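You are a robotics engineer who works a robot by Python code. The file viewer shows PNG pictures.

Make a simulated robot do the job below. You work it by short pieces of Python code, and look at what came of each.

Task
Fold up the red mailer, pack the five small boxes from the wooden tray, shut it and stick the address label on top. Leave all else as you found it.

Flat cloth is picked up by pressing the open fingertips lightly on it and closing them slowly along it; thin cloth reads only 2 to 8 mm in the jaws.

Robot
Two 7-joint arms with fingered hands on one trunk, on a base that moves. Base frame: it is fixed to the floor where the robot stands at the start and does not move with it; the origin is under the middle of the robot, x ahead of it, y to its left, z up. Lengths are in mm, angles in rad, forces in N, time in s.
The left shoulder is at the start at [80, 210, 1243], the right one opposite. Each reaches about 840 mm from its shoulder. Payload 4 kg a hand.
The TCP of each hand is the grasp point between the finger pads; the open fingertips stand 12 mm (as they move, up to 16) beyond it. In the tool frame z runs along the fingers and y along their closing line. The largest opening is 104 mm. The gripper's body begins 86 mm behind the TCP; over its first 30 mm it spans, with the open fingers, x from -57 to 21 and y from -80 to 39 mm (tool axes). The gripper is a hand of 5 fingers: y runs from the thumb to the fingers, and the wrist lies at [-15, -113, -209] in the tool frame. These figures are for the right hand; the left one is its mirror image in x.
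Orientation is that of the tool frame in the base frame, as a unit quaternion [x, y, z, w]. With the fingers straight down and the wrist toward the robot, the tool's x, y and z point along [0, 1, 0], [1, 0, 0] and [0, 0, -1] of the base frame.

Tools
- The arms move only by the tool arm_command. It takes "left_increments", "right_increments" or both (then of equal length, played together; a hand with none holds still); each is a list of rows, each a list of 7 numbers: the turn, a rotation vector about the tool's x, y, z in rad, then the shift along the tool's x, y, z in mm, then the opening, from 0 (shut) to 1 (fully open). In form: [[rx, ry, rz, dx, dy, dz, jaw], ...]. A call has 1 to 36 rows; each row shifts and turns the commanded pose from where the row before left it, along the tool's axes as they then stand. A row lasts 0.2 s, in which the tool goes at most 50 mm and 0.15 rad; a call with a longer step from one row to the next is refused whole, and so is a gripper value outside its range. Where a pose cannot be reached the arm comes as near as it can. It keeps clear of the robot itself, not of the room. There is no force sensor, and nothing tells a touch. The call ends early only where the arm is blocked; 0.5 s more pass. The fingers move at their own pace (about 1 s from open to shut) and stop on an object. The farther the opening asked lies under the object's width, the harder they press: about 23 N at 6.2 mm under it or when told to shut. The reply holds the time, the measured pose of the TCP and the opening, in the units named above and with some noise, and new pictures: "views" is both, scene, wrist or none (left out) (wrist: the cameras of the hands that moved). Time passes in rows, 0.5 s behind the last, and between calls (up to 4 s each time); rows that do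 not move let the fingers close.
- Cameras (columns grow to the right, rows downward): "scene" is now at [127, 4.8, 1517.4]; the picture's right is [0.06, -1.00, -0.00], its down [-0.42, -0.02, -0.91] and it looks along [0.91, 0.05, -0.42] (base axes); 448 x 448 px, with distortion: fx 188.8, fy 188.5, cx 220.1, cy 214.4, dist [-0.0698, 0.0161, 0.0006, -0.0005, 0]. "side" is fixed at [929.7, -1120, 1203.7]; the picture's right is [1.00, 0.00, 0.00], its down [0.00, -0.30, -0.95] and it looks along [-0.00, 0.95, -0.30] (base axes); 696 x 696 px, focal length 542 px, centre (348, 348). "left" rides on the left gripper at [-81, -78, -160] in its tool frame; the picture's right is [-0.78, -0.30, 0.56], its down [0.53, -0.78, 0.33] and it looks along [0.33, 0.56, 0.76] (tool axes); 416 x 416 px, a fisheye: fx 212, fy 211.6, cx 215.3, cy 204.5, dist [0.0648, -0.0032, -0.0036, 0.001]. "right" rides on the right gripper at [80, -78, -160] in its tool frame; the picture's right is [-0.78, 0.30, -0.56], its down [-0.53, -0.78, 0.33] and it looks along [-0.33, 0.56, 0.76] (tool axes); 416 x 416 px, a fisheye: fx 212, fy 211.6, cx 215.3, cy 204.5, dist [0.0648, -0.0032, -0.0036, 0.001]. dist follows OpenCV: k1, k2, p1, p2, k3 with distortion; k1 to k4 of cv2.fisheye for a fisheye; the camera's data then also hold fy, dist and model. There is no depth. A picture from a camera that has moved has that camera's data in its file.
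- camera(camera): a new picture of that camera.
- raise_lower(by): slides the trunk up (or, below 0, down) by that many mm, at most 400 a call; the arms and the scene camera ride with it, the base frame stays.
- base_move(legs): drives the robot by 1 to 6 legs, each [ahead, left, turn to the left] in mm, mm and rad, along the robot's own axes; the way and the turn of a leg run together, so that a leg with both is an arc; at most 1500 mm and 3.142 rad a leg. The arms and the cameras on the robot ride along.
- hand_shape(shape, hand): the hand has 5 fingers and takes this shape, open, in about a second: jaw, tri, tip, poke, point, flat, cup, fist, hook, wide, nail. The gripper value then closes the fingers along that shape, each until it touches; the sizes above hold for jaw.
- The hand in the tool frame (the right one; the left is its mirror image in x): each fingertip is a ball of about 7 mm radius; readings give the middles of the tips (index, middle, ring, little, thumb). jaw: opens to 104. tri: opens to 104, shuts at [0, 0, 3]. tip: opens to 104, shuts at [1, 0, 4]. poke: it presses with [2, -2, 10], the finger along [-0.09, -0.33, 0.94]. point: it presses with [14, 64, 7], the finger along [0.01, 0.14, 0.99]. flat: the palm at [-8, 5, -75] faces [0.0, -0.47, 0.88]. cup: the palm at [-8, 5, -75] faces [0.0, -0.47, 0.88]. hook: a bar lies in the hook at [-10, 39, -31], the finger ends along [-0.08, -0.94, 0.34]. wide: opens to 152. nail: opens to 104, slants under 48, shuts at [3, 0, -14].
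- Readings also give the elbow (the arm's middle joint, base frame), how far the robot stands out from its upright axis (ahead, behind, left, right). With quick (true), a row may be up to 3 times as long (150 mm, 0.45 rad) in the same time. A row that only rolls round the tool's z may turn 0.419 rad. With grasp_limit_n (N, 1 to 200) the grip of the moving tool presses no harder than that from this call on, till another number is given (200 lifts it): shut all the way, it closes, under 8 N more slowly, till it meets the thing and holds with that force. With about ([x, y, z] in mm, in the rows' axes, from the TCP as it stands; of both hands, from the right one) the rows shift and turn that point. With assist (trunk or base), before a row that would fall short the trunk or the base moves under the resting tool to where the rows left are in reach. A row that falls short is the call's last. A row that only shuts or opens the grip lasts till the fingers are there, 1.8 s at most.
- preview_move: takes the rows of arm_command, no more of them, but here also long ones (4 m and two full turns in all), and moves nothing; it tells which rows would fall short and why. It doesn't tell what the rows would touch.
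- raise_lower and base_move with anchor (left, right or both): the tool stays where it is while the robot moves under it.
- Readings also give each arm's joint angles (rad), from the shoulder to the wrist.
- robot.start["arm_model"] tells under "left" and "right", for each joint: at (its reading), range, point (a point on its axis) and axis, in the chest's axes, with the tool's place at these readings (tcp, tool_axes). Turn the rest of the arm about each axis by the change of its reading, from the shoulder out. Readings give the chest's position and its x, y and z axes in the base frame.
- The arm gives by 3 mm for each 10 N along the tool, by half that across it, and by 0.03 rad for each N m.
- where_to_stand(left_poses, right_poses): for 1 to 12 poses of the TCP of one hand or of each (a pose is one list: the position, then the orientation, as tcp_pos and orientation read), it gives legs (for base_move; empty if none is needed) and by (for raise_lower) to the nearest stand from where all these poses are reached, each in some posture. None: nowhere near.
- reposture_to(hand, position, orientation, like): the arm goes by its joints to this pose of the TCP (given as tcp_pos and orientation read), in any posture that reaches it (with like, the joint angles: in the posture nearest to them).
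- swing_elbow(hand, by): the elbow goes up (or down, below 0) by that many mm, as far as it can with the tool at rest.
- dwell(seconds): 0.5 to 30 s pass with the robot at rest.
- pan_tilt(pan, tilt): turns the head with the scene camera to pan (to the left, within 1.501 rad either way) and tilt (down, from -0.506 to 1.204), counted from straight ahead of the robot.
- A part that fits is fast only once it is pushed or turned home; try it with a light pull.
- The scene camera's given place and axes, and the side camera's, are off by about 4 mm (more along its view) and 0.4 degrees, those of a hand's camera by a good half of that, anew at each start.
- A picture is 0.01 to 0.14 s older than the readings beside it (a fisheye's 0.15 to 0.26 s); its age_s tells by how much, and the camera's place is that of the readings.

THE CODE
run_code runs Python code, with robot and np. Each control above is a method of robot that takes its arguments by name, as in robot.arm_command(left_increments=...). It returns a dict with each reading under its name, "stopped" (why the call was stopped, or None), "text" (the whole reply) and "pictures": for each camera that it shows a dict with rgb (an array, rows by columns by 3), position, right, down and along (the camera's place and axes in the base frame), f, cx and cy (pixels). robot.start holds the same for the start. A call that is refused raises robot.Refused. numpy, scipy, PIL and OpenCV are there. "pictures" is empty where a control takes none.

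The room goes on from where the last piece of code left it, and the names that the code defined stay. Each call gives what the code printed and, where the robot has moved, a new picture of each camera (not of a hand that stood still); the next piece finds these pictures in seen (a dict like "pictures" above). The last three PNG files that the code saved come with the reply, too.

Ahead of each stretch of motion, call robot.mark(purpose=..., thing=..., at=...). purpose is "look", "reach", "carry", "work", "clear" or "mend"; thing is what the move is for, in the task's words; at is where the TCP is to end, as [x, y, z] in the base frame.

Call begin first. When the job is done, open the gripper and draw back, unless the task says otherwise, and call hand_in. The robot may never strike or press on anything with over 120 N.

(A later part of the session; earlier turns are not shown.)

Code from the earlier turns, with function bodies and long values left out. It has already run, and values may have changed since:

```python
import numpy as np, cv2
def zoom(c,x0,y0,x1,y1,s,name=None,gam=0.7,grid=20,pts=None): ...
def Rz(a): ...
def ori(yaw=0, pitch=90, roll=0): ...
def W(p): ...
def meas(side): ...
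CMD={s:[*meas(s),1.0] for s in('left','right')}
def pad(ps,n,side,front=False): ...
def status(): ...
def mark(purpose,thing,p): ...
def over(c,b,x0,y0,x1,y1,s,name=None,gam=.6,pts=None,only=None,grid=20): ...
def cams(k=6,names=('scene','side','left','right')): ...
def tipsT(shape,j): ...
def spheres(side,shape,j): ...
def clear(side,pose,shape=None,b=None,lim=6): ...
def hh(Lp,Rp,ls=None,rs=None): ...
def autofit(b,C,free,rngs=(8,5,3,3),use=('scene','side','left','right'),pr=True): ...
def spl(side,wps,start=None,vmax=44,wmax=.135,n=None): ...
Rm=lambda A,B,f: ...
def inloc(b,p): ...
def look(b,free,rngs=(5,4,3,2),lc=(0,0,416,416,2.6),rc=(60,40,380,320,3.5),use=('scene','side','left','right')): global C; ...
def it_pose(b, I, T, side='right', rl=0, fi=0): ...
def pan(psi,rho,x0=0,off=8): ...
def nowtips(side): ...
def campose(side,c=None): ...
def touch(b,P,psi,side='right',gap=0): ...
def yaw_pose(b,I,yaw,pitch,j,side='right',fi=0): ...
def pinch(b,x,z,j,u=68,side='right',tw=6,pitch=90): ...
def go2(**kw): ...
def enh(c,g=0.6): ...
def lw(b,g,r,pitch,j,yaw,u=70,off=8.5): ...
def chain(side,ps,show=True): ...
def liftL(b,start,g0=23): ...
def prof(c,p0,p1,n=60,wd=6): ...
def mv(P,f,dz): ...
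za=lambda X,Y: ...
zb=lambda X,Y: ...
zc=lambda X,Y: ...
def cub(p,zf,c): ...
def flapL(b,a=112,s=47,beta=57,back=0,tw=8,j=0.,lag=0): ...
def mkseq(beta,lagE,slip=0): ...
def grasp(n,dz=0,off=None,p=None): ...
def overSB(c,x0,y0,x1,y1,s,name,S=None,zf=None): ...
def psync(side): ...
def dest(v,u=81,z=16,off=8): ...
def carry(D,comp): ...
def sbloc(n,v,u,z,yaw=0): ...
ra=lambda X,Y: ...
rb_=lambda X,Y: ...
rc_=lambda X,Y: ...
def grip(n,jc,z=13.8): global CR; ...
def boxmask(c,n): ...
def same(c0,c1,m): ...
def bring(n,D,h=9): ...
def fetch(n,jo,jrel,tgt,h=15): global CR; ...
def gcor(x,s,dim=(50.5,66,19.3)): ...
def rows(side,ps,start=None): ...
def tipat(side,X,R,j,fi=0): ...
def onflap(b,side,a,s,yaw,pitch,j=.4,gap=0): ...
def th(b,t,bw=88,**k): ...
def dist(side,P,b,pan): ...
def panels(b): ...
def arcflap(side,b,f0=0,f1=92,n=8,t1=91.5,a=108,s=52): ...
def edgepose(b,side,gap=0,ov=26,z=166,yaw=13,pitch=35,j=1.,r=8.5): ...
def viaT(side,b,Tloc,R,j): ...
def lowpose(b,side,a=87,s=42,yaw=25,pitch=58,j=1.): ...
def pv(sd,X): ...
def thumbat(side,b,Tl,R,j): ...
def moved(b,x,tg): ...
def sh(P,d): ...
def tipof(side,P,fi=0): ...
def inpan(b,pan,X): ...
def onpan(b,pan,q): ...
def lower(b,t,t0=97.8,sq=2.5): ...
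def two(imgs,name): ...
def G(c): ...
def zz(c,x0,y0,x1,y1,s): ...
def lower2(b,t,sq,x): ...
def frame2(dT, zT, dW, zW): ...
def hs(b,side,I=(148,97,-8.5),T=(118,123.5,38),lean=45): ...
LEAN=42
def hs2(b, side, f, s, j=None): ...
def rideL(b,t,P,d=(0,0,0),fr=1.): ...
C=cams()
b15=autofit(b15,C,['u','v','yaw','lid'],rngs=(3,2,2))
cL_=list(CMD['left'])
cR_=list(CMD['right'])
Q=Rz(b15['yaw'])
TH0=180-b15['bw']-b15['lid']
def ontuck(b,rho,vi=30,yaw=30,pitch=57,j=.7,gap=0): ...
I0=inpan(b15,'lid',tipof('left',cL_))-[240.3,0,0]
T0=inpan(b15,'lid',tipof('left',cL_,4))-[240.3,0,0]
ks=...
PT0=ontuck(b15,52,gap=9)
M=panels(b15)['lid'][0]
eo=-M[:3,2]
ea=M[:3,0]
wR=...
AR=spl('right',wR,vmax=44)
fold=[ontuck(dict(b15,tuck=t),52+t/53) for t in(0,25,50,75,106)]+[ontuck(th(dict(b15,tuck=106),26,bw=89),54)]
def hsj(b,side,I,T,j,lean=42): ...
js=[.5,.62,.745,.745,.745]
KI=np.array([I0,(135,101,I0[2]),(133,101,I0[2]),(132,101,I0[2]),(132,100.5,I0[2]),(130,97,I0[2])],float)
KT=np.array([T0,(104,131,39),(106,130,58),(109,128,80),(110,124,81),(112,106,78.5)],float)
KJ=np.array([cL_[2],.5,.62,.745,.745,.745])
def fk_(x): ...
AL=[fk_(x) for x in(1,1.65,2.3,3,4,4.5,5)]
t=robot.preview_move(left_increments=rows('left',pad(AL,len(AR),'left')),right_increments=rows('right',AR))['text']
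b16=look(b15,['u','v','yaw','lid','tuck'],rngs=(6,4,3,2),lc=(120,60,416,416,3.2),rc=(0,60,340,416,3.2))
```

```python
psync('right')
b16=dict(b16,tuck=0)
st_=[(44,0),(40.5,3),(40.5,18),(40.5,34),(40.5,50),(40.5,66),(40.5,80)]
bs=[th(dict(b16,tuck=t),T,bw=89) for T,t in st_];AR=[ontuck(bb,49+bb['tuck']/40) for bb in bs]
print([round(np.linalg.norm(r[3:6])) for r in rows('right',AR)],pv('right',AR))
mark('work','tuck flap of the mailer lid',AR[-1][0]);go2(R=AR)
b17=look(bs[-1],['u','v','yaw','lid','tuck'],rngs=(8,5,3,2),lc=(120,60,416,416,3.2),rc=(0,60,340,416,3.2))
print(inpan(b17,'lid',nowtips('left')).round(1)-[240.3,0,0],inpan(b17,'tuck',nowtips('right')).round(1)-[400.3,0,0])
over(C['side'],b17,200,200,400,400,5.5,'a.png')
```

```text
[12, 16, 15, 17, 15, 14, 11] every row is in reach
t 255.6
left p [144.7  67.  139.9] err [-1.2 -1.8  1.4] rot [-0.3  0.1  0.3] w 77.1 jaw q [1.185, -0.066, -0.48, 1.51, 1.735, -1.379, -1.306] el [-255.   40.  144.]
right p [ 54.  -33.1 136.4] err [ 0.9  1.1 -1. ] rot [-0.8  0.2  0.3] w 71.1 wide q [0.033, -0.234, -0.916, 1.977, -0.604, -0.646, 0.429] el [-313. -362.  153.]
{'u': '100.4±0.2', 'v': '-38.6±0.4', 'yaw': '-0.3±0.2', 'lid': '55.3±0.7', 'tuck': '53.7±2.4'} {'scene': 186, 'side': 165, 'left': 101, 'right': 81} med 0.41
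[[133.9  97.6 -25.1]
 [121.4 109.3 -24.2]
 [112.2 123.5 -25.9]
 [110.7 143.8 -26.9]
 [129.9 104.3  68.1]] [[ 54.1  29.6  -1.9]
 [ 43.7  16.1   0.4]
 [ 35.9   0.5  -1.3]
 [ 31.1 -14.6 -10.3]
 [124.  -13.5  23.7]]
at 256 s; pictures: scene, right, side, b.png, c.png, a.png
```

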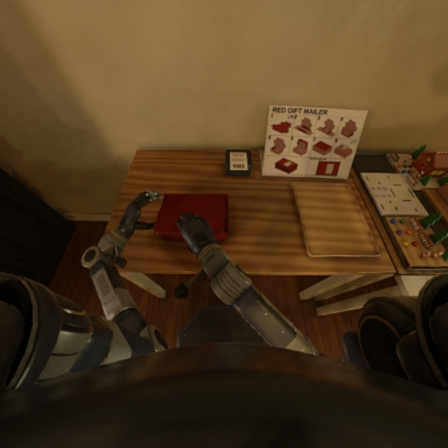

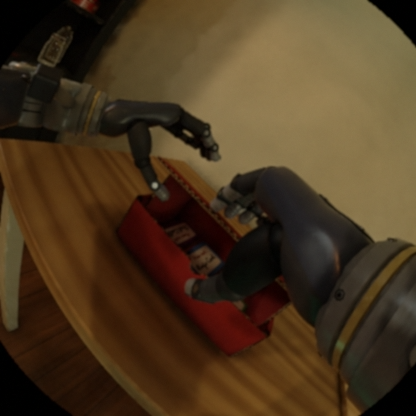

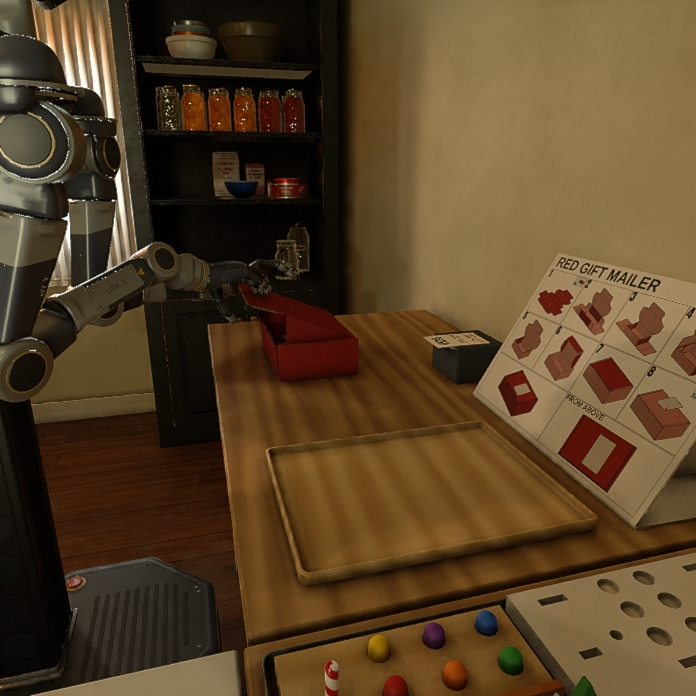

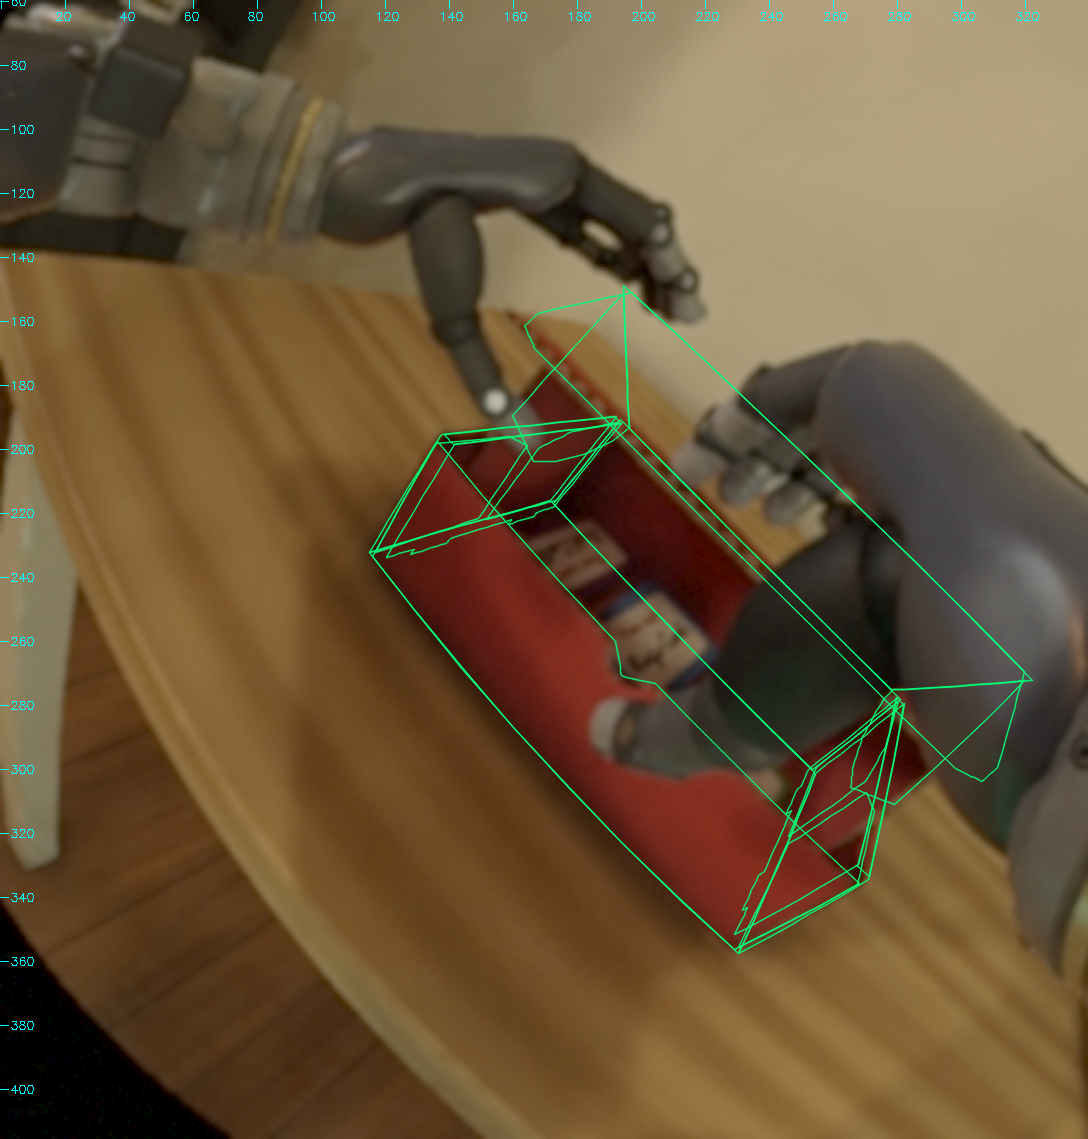

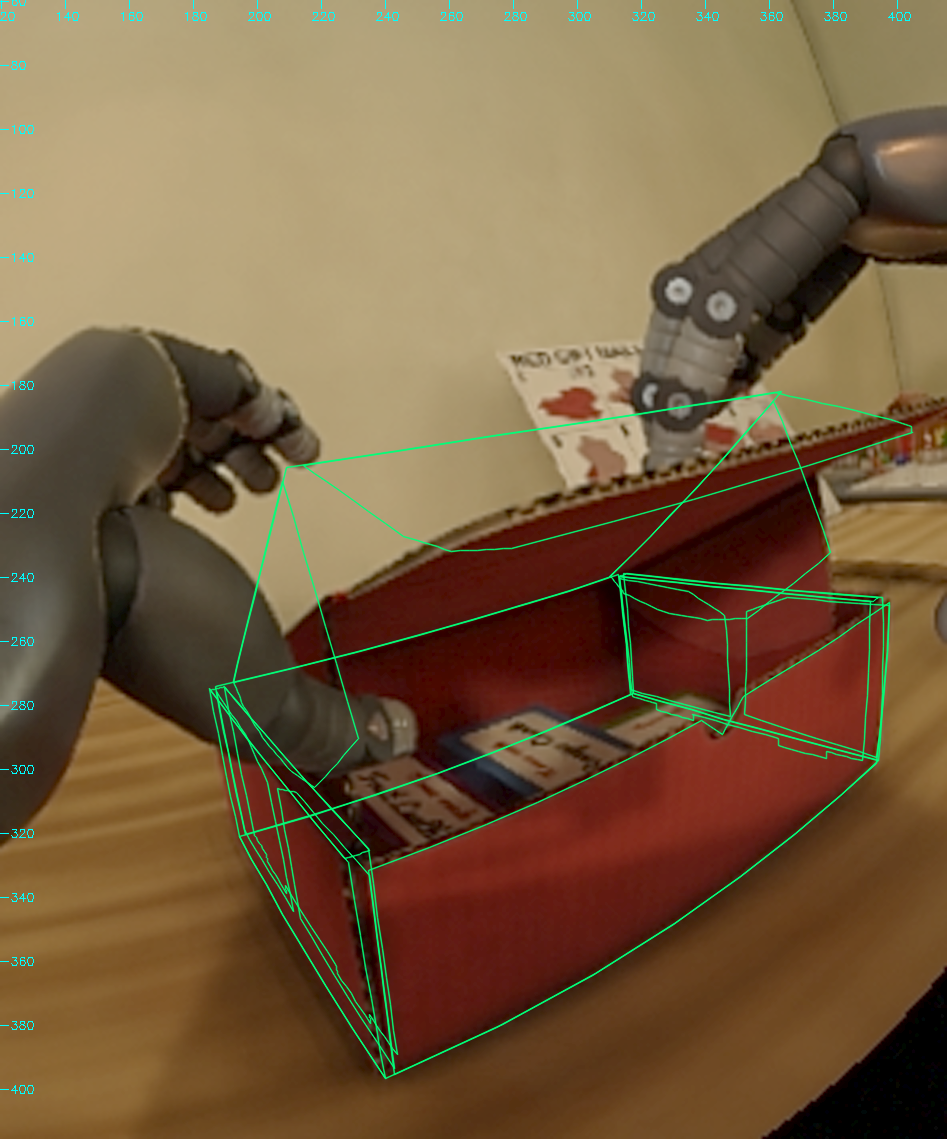

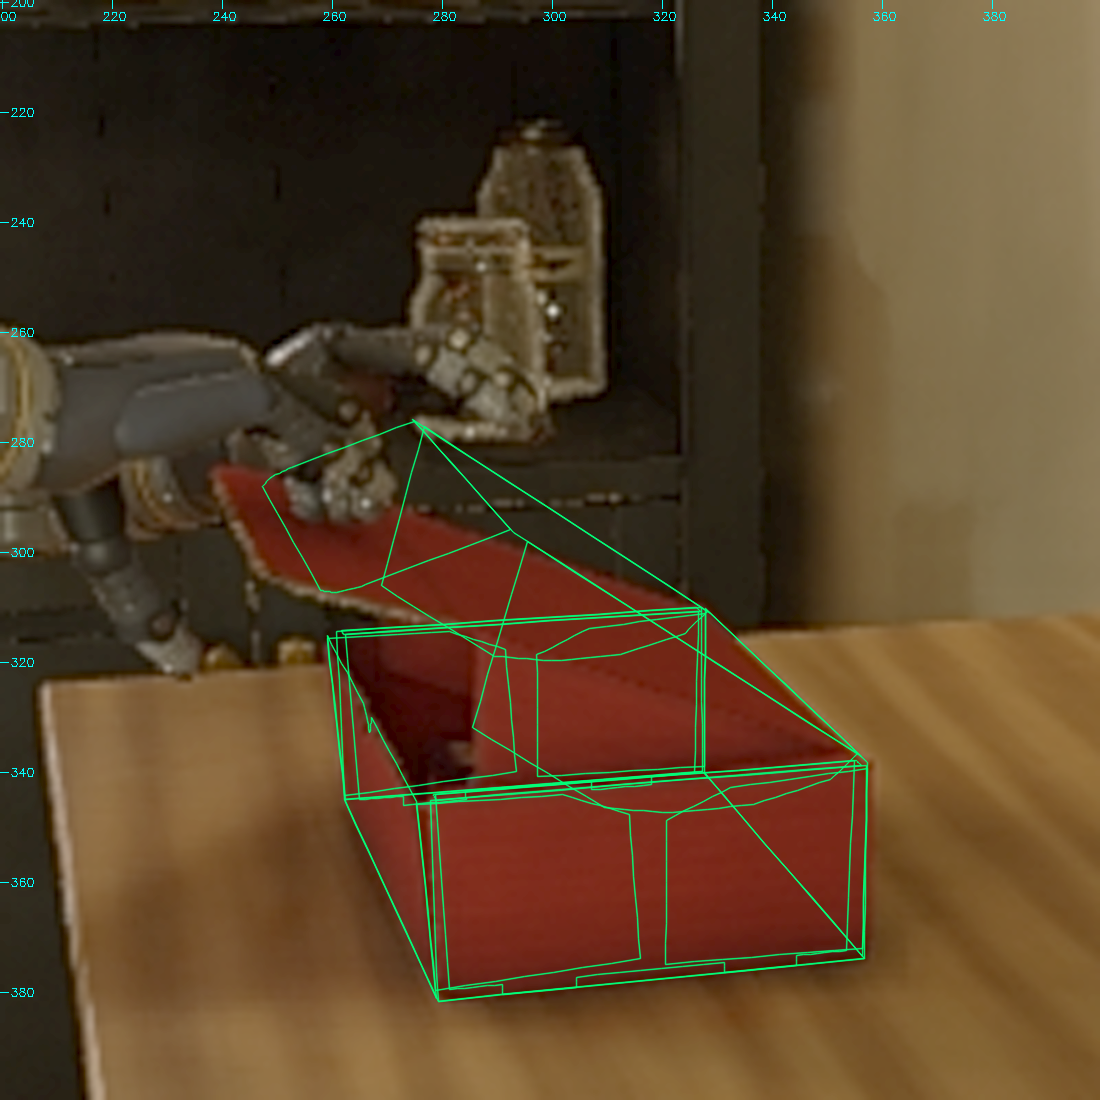

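```python
b17=th(dict(b17,tuck=8,dL=89,dR=89),20,bw=89)
b17=look(b17,['u','v','yaw','lid','tuck'],rngs=(8,5,3,2),lc=(120,120,416,416,3.4),rc=(60,100,340,380,3.6))
print(inloc(b17,nowtips('left')).round(1),inpan(b17,'lid',nowtips('left')).round(1)-[240.3,0,0],inpan(b17,'tuck',nowtips('right')).round(1)-[400.3,0,0])
over(C['side'],b17,200,240,380,400,6,'a.png')
print(clear('left',(*meas('left'),.745),'jaw',b17,15))
```

```text
{'u': '100.6±0.2', 'v': '-38.6±0.4', 'yaw': '-0.3±0.2', 'lid': '69.3±0.2', 'tuck': '4.9±0.8'} {'scene': 199, 'side': 182, 'left': 122, 'right': 94} med 0.42
[[ 70.4  97.5 177. ]
 [ 80.2 109.2 169. ]
 [ 88.5 123.4 165. ]
 [ 90.4 143.7 165. ]
 [ 19.3 104.3  99. ]] [[124.   97.5 -56.6]
 [112.  109.2 -52.8]
 [102.7 123.4 -52.2]
 [101.  143.7 -52.9]
 [142.6 104.3  34.8]] [[ 37.6  29.6  -8.7]
 [ 27.8  16.1 -12.7]
 [ 22.4   0.5 -18.5]
 [ 23.6 -14.6 -28.6]
 [ 80.4 -13.4  52.4]]
{'dL': ('thd', 0)}
at 256 s; pictures: scene, side, b.png, c.png, a.png
```

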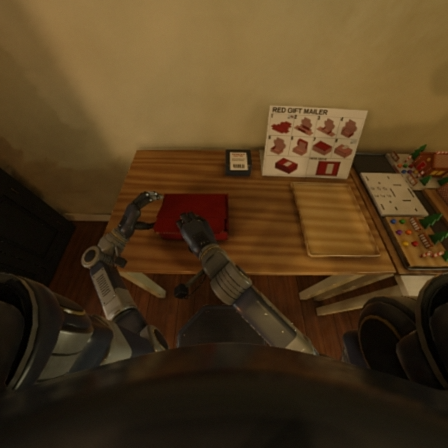

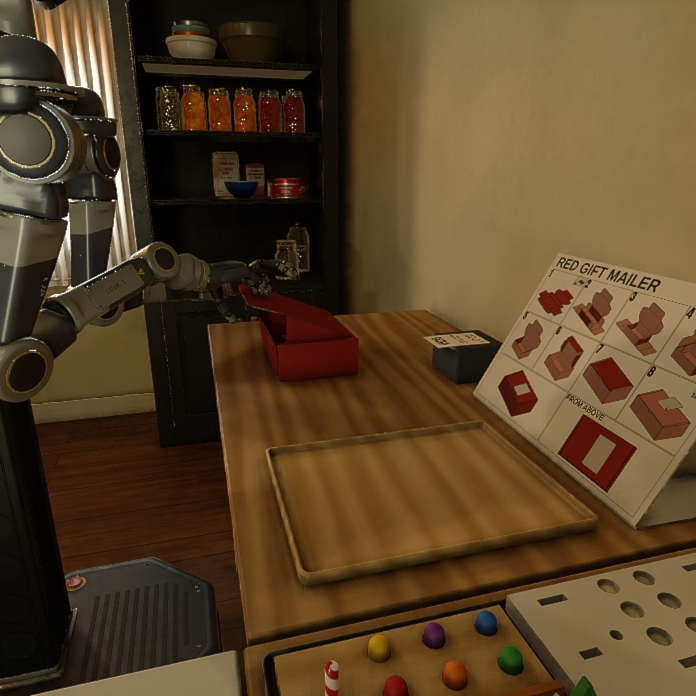

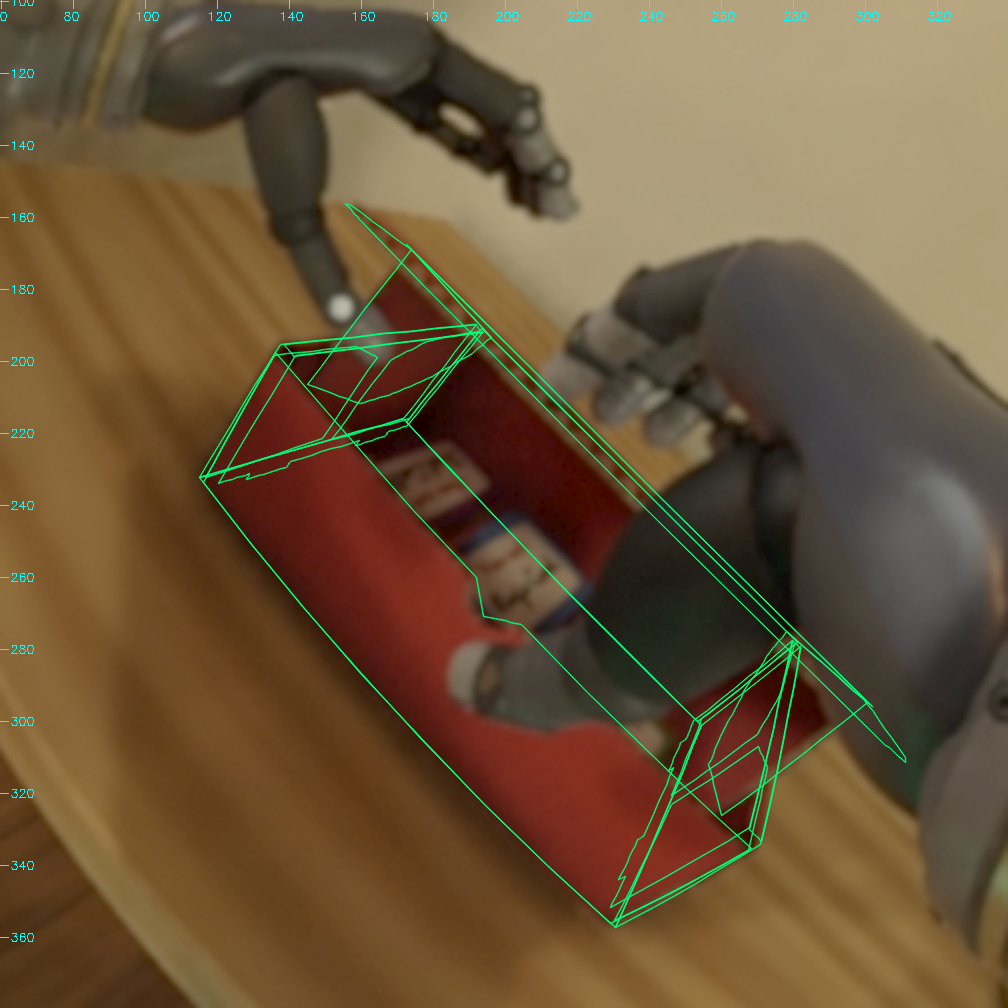

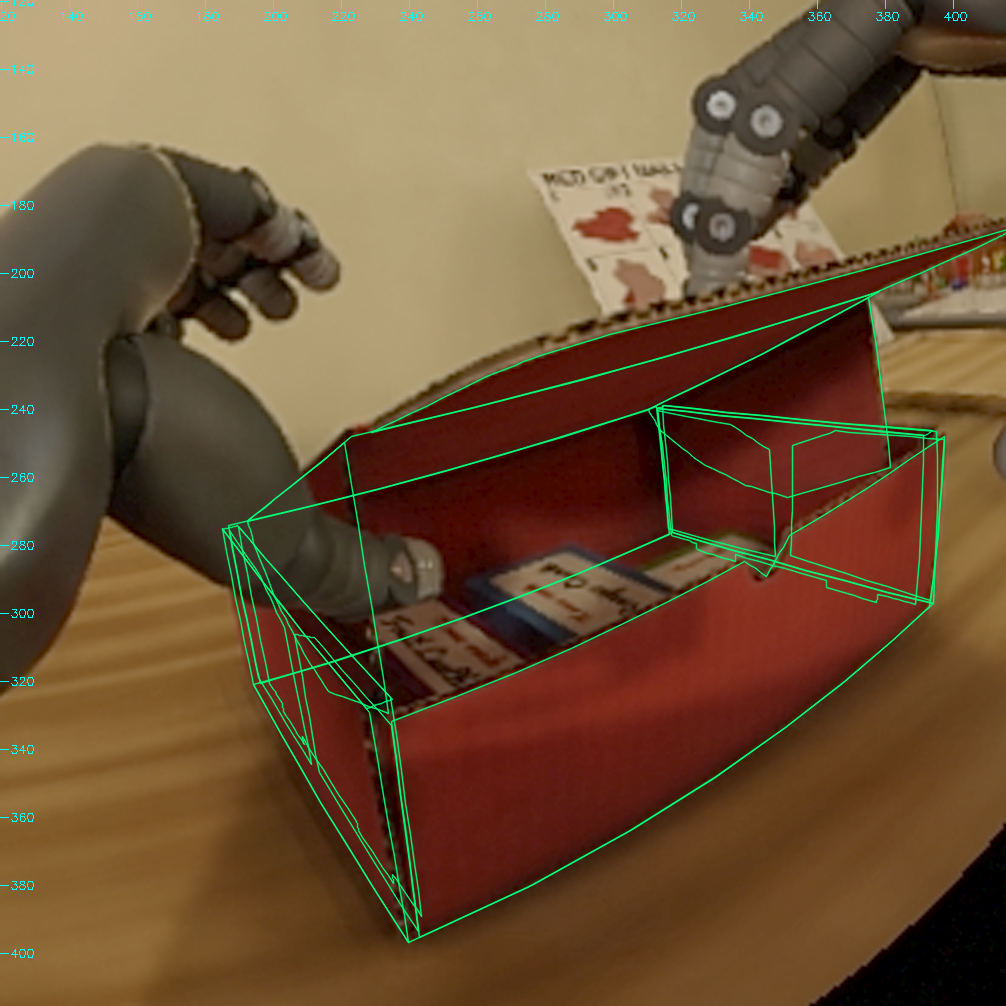

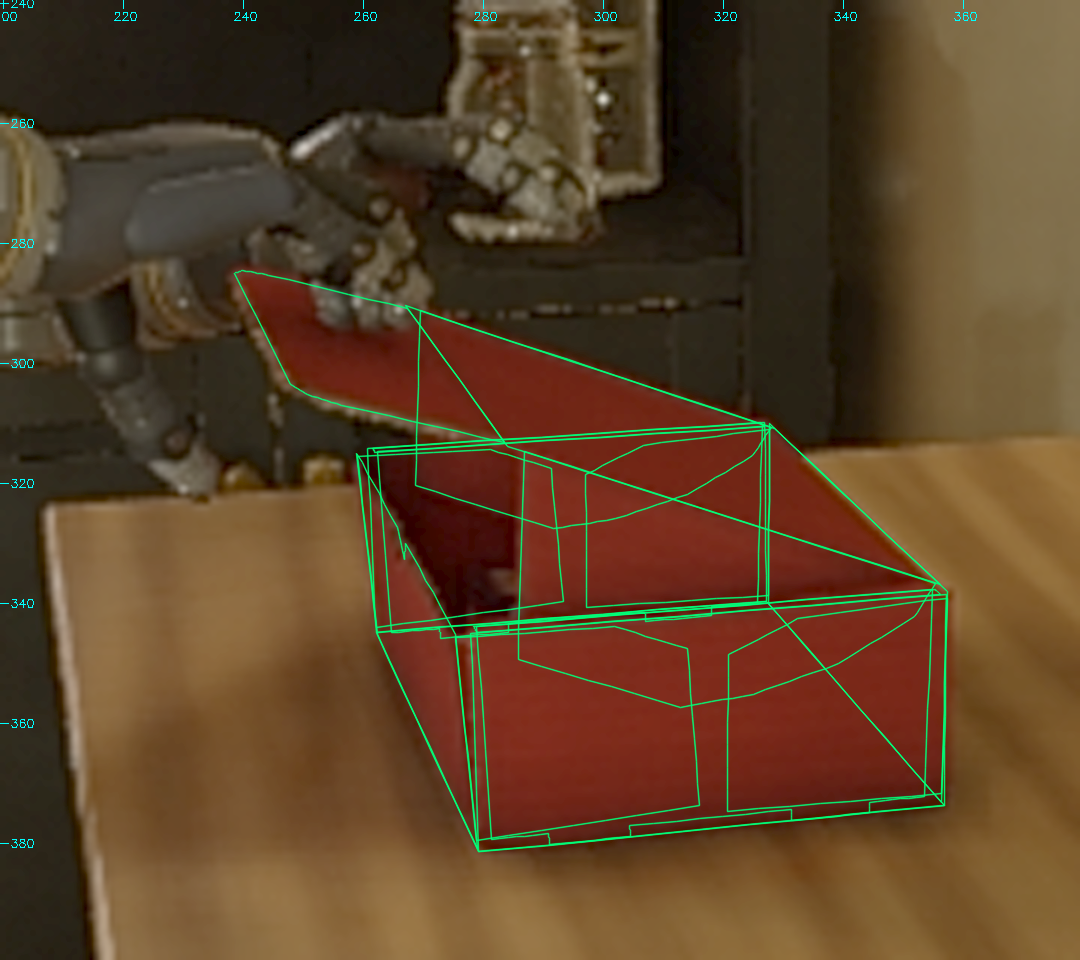

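```python
C=cams()
for k in C: print(k,C[k]['rgb'].shape)
from PIL import Image
def sv(c,name,s=2):
    im=Image.fromarray(np.asarray(c['rgb']).astype('uint8')); im=im.resize((im.width*s,im.height*s),Image.LANCZOS); im.save(name)
over(C['side'],b17,200,250,460,460,4,name='o_side.png')
over(C['scene'],b17,100,180,320,400,4.5,name='o_scene.png')
over(C['right'],b17,0,0,416,416,2.4,name='o_right.png')
status()
```

```text
scene (448, 448, 3)
side (696, 696, 3)
left (416, 416, 3)
right (416, 416, 3)
left p [144.7  67.  139.9] err [-1.2 -1.8  1.4] rot [-0.3  0.1  0.3] w 77.1 jaw q [1.185, -0.066, -0.48, 1.51, 1.735, -1.379, -1.306] el [-255.   40.  144.]
right p [ 54.  -33.1 136.4] err [ 0.9  1.1 -1. ] rot [-0.8  0.2  0.3] w 71.1 wide q [0.033, -0.234, -0.916, 1.977, -0.604, -0.646, 0.429] el [-313. -362.  153.]
at 256 s; pictures: o_side.png, o_scene.png, o_right.png
```

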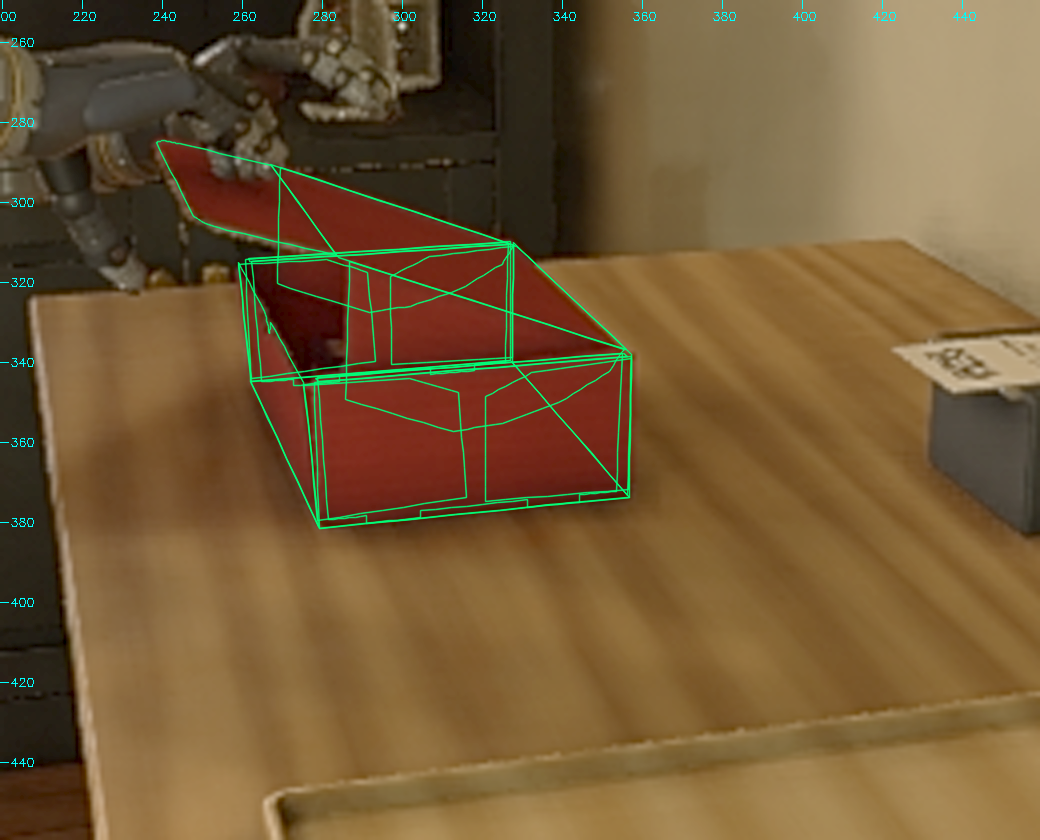

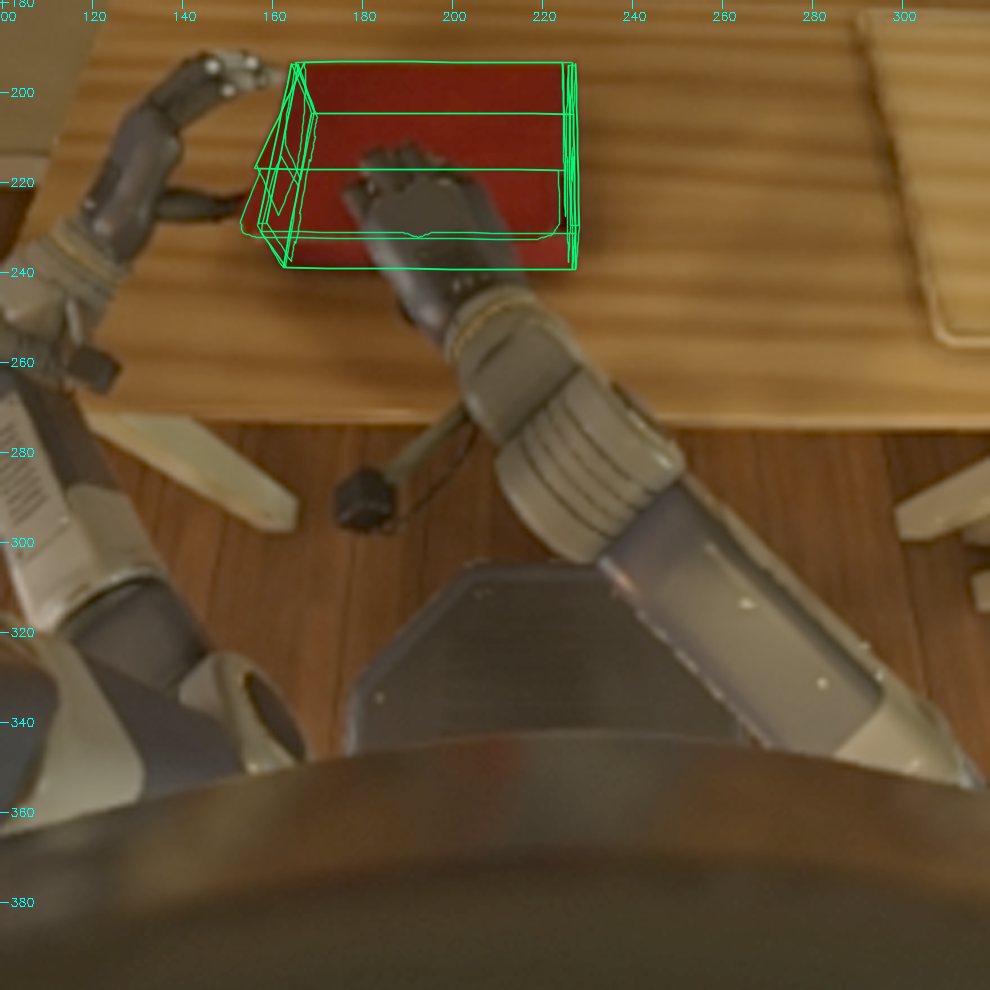

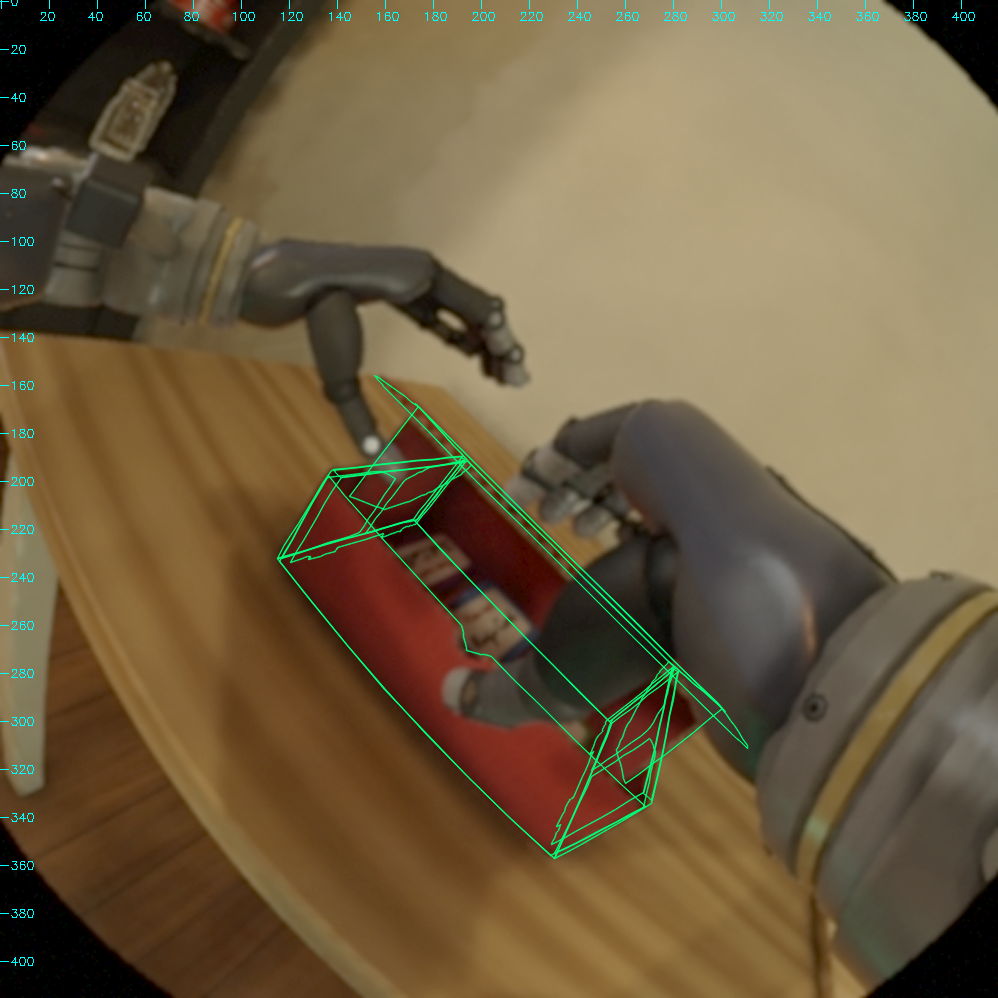

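```python
import types
over(C['left'],b17,0,0,416,416,2.4,name='o_left.png')
zoom(C['left'],120,120,330,330,5,name='z_left.png')
zoom(C['right'],110,110,230,230,8,name='z_right.png')
```

```text
at 256 s; pictures: o_left.png, z_left.png, z_right.png
```

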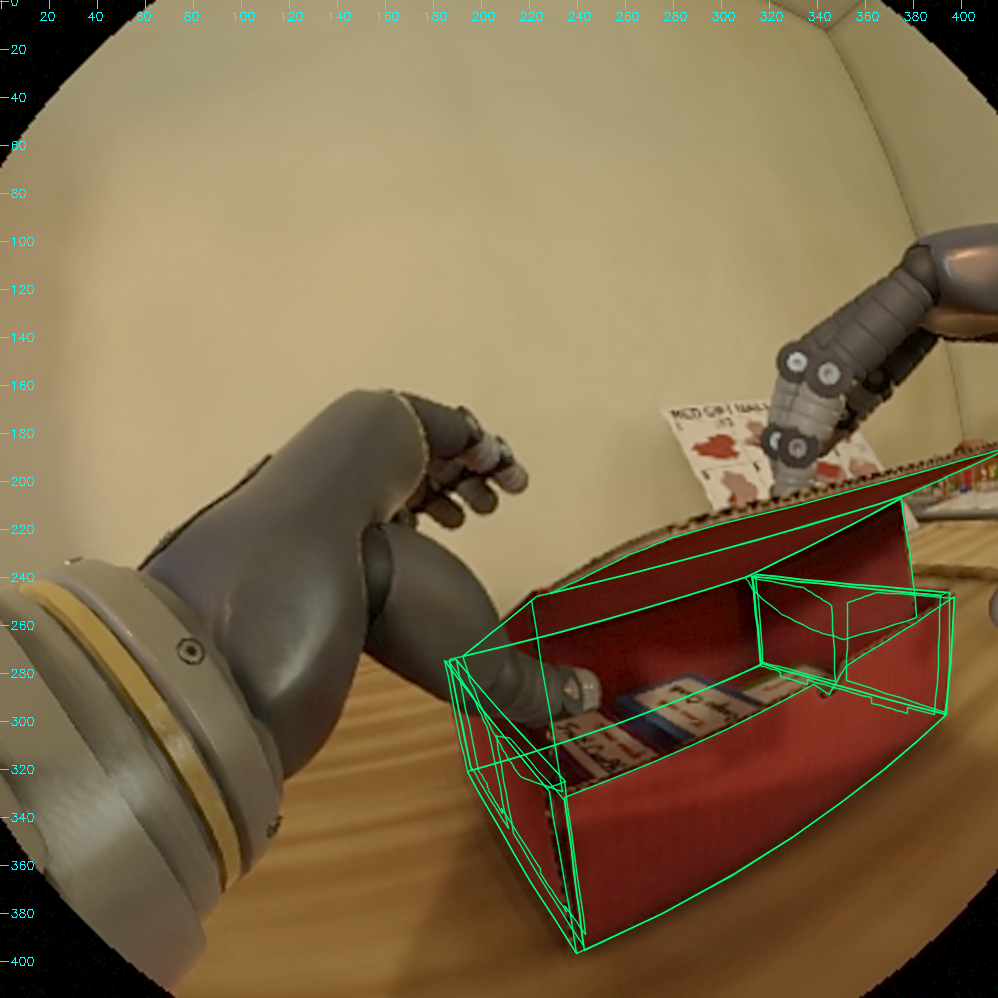

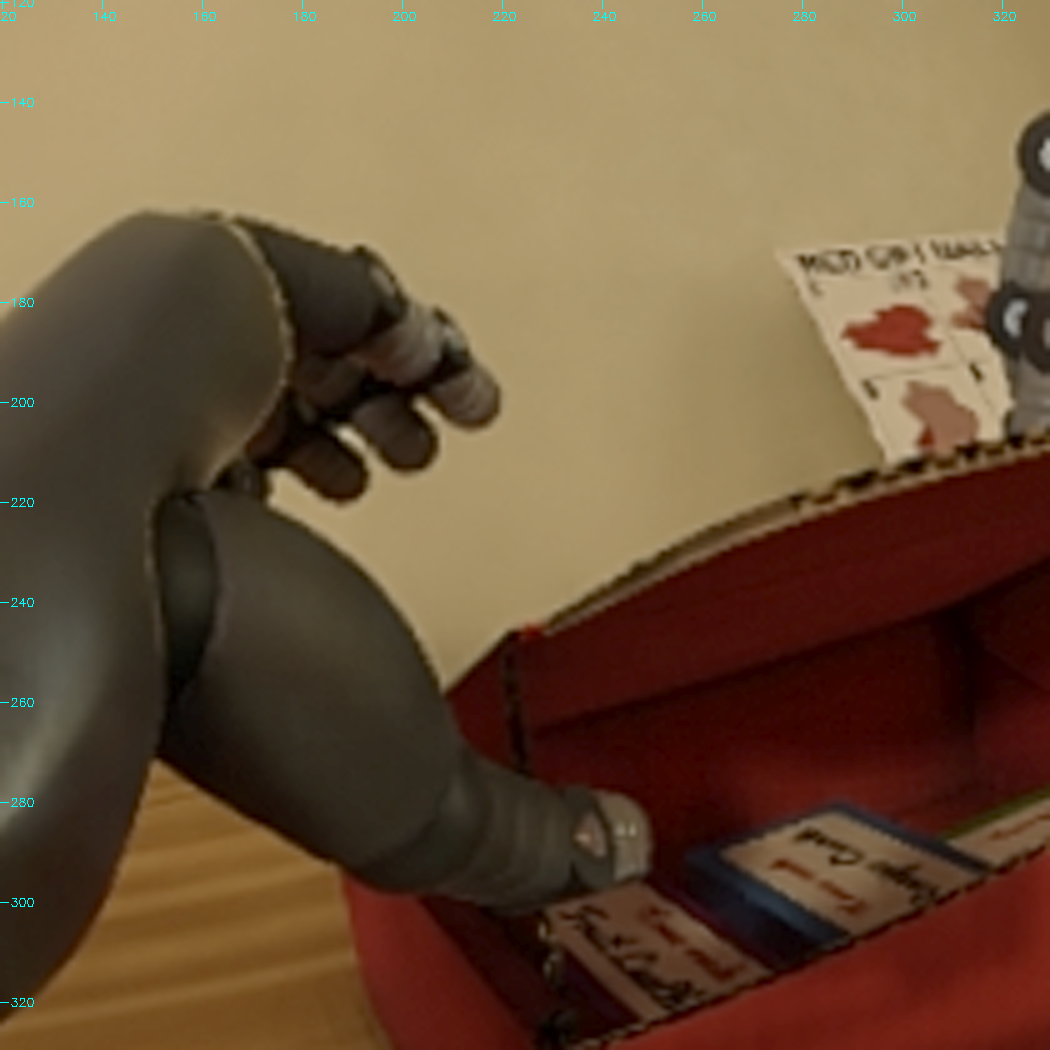

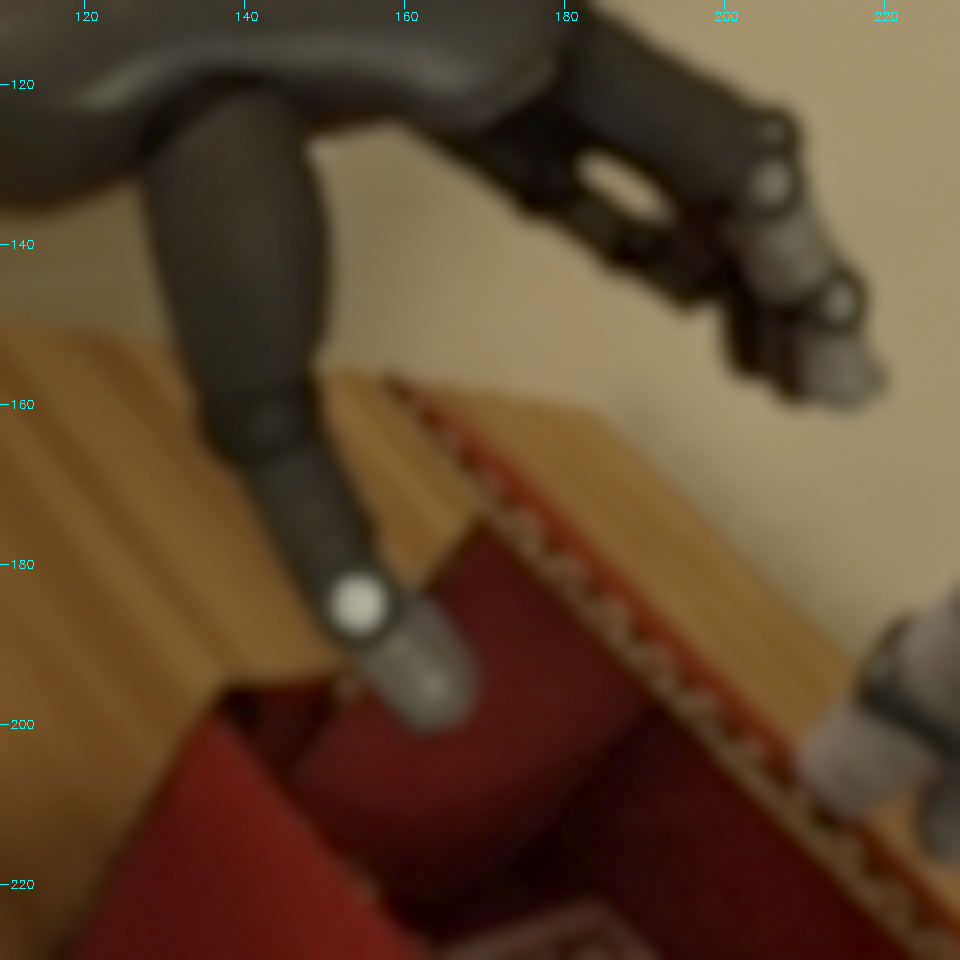

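```python
np.set_printoptions(precision=1,suppress=True,linewidth=160)
PN=panels(b17)
print(list(PN))
def lidq(b,X):
    q=np.array(inpan(b,'lid',X),float); q[0]-=240.3; return q
for n in ['lid','tuck','dL']:
    M,pl=PN[n]
    pl=np.array(pl)
    X=np.array([M[:3,:3]@np.array([p[0],p[1],0])+M[:3,3] for p in pl])
    print(n); 
    for p,x in zip(pl,X): print('   ',p,'lid',lidq(b17,x),'loc',inloc(b17,x))
for side in ['left','right']:
    P=meas(side); print(side,P if not isinstance(P,tuple) else P[0])
import inspect
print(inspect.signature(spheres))
nm,P_,r_=spheres('left','jaw',0.745) if len(inspect.signature(spheres).parameters)==3 else (None,None,None)
```

```text
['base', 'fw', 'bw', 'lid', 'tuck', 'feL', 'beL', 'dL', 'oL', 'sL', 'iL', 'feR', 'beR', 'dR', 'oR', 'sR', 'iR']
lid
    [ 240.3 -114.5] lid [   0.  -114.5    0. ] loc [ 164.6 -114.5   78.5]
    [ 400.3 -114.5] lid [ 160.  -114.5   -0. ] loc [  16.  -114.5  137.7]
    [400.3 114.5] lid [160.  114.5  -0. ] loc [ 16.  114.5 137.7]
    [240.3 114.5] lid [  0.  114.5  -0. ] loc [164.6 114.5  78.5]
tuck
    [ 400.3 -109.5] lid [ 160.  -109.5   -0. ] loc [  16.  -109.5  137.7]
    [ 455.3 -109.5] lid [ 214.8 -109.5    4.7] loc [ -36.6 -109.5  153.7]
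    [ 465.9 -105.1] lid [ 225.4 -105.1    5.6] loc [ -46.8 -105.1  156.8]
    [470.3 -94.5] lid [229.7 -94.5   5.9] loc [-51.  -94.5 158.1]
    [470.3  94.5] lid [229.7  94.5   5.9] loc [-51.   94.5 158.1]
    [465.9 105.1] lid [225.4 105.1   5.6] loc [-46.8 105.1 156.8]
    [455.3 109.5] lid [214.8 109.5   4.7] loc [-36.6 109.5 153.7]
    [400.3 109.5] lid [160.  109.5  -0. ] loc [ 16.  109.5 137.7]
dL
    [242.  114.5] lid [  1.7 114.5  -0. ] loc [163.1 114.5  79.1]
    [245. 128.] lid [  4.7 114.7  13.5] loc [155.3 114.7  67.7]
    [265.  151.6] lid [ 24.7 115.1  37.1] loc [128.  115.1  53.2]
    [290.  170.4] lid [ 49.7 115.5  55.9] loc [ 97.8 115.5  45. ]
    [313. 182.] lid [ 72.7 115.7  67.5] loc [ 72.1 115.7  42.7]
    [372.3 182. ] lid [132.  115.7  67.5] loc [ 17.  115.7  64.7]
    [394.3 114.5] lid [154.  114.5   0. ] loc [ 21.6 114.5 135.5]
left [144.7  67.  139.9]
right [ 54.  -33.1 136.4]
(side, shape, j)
at 256 s; pictures: none, as the robot has not moved
```

```python
def curP(side):
    m=meas(side); return (np.array(m[0]),np.array(m[1]),CMD[side][2])
PL=curP('left'); PR=curP('right')
nm,P_,r_=spheres('left','jaw',0.745)
for n,p,r in zip(nm,P_,r_):
    if 'th' in n.lower():
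        X=PL[0]+PL[1]@p
        print(n,np.array(p),r,'lid',lidq(b17,X),'loc',inloc(b17,X))
print(set(nm))
for pan_ in ['lid','tuck','dL']: print(pan_,dist('left',PL,b17,pan_))
for fi in range(5): 
    X=tipof('right',PR,fi); q=np.array(inpan(b17,'tuck',X)); q[0]-=400.3; print(fi,inloc(b17,X),q)
print(nowtips('right'))
```

```text
thp [ -4. -32. -88.] 12.0 lid [203.9 167.7   2.9] loc [-25.9 167.7 151.3]
thd [ -2.  -42.8 -42.8] 9.0 lid [174.9 136.5  21.6] loc [ -5.8 136.5 123.2]
thp [ -3.3 -35.5 -73.1] 12.0 lid [194.4 157.4   9.1] loc [-19.3 157.4 142. ]
thd [ -1.3 -43.9 -27.9] 9.0 lid [164.8 126.1  25.5] loc [  2.1 126.1 115.9]
thp [ -2.7 -39.1 -58.2] 12.0 lid [184.8 147.1  15.2] loc [-12.6 147.1 132.8]
thd [ -0.7 -45.1 -13. ] 9.0 lid [154.7 115.8  29.3] loc [ 10.1 115.8 108.6]
thtip [ -0.  -46.4   2.4] 7.5 lid [144.3 105.1  33.3] loc [ 18.3 105.1 101. ]
{'cuff', 'f1tip', 'f3tip', 'f3d', 'f0p', 'f2d', 'f2tip', 'f0d', 'thd', 'f2p', 'f3p', 'f1d', 'cam', 'thp', 'f0tip', 'f1p', 'thtip', 'palm', 'wrist'}
lid (17.9, 'thd', array([405., 126.,  25.]))
tuck (19.5, 'thd', array([407., 126.,  25.]))
dL (-0.7, 'thd', array([395., 144.,  -1.]))
0 [-18.   30.4 157.6] [38.4 30.4 -9.1]
1 [ -8.1  16.5 157.3] [ 28.8  16.5 -11.7]
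2 [ -0.7   1.9 160.5] [ 22.6   1.9 -16.9]
3 [ -0.2 -16.1 172. ] [ 25.5 -16.1 -28. ]
4 [-76.5 -13.6 109.9] [ 80.4 -13.6  53.5]
[[ 83.3  -8.8 157. ]
 [ 93.8 -22.5 158. ]
 [100.6 -38.1 162. ]
 [102.3 -53.2 172. ]
 [ 24.4 -51.7 111. ]]
at 256 s; pictures: scene, side
```

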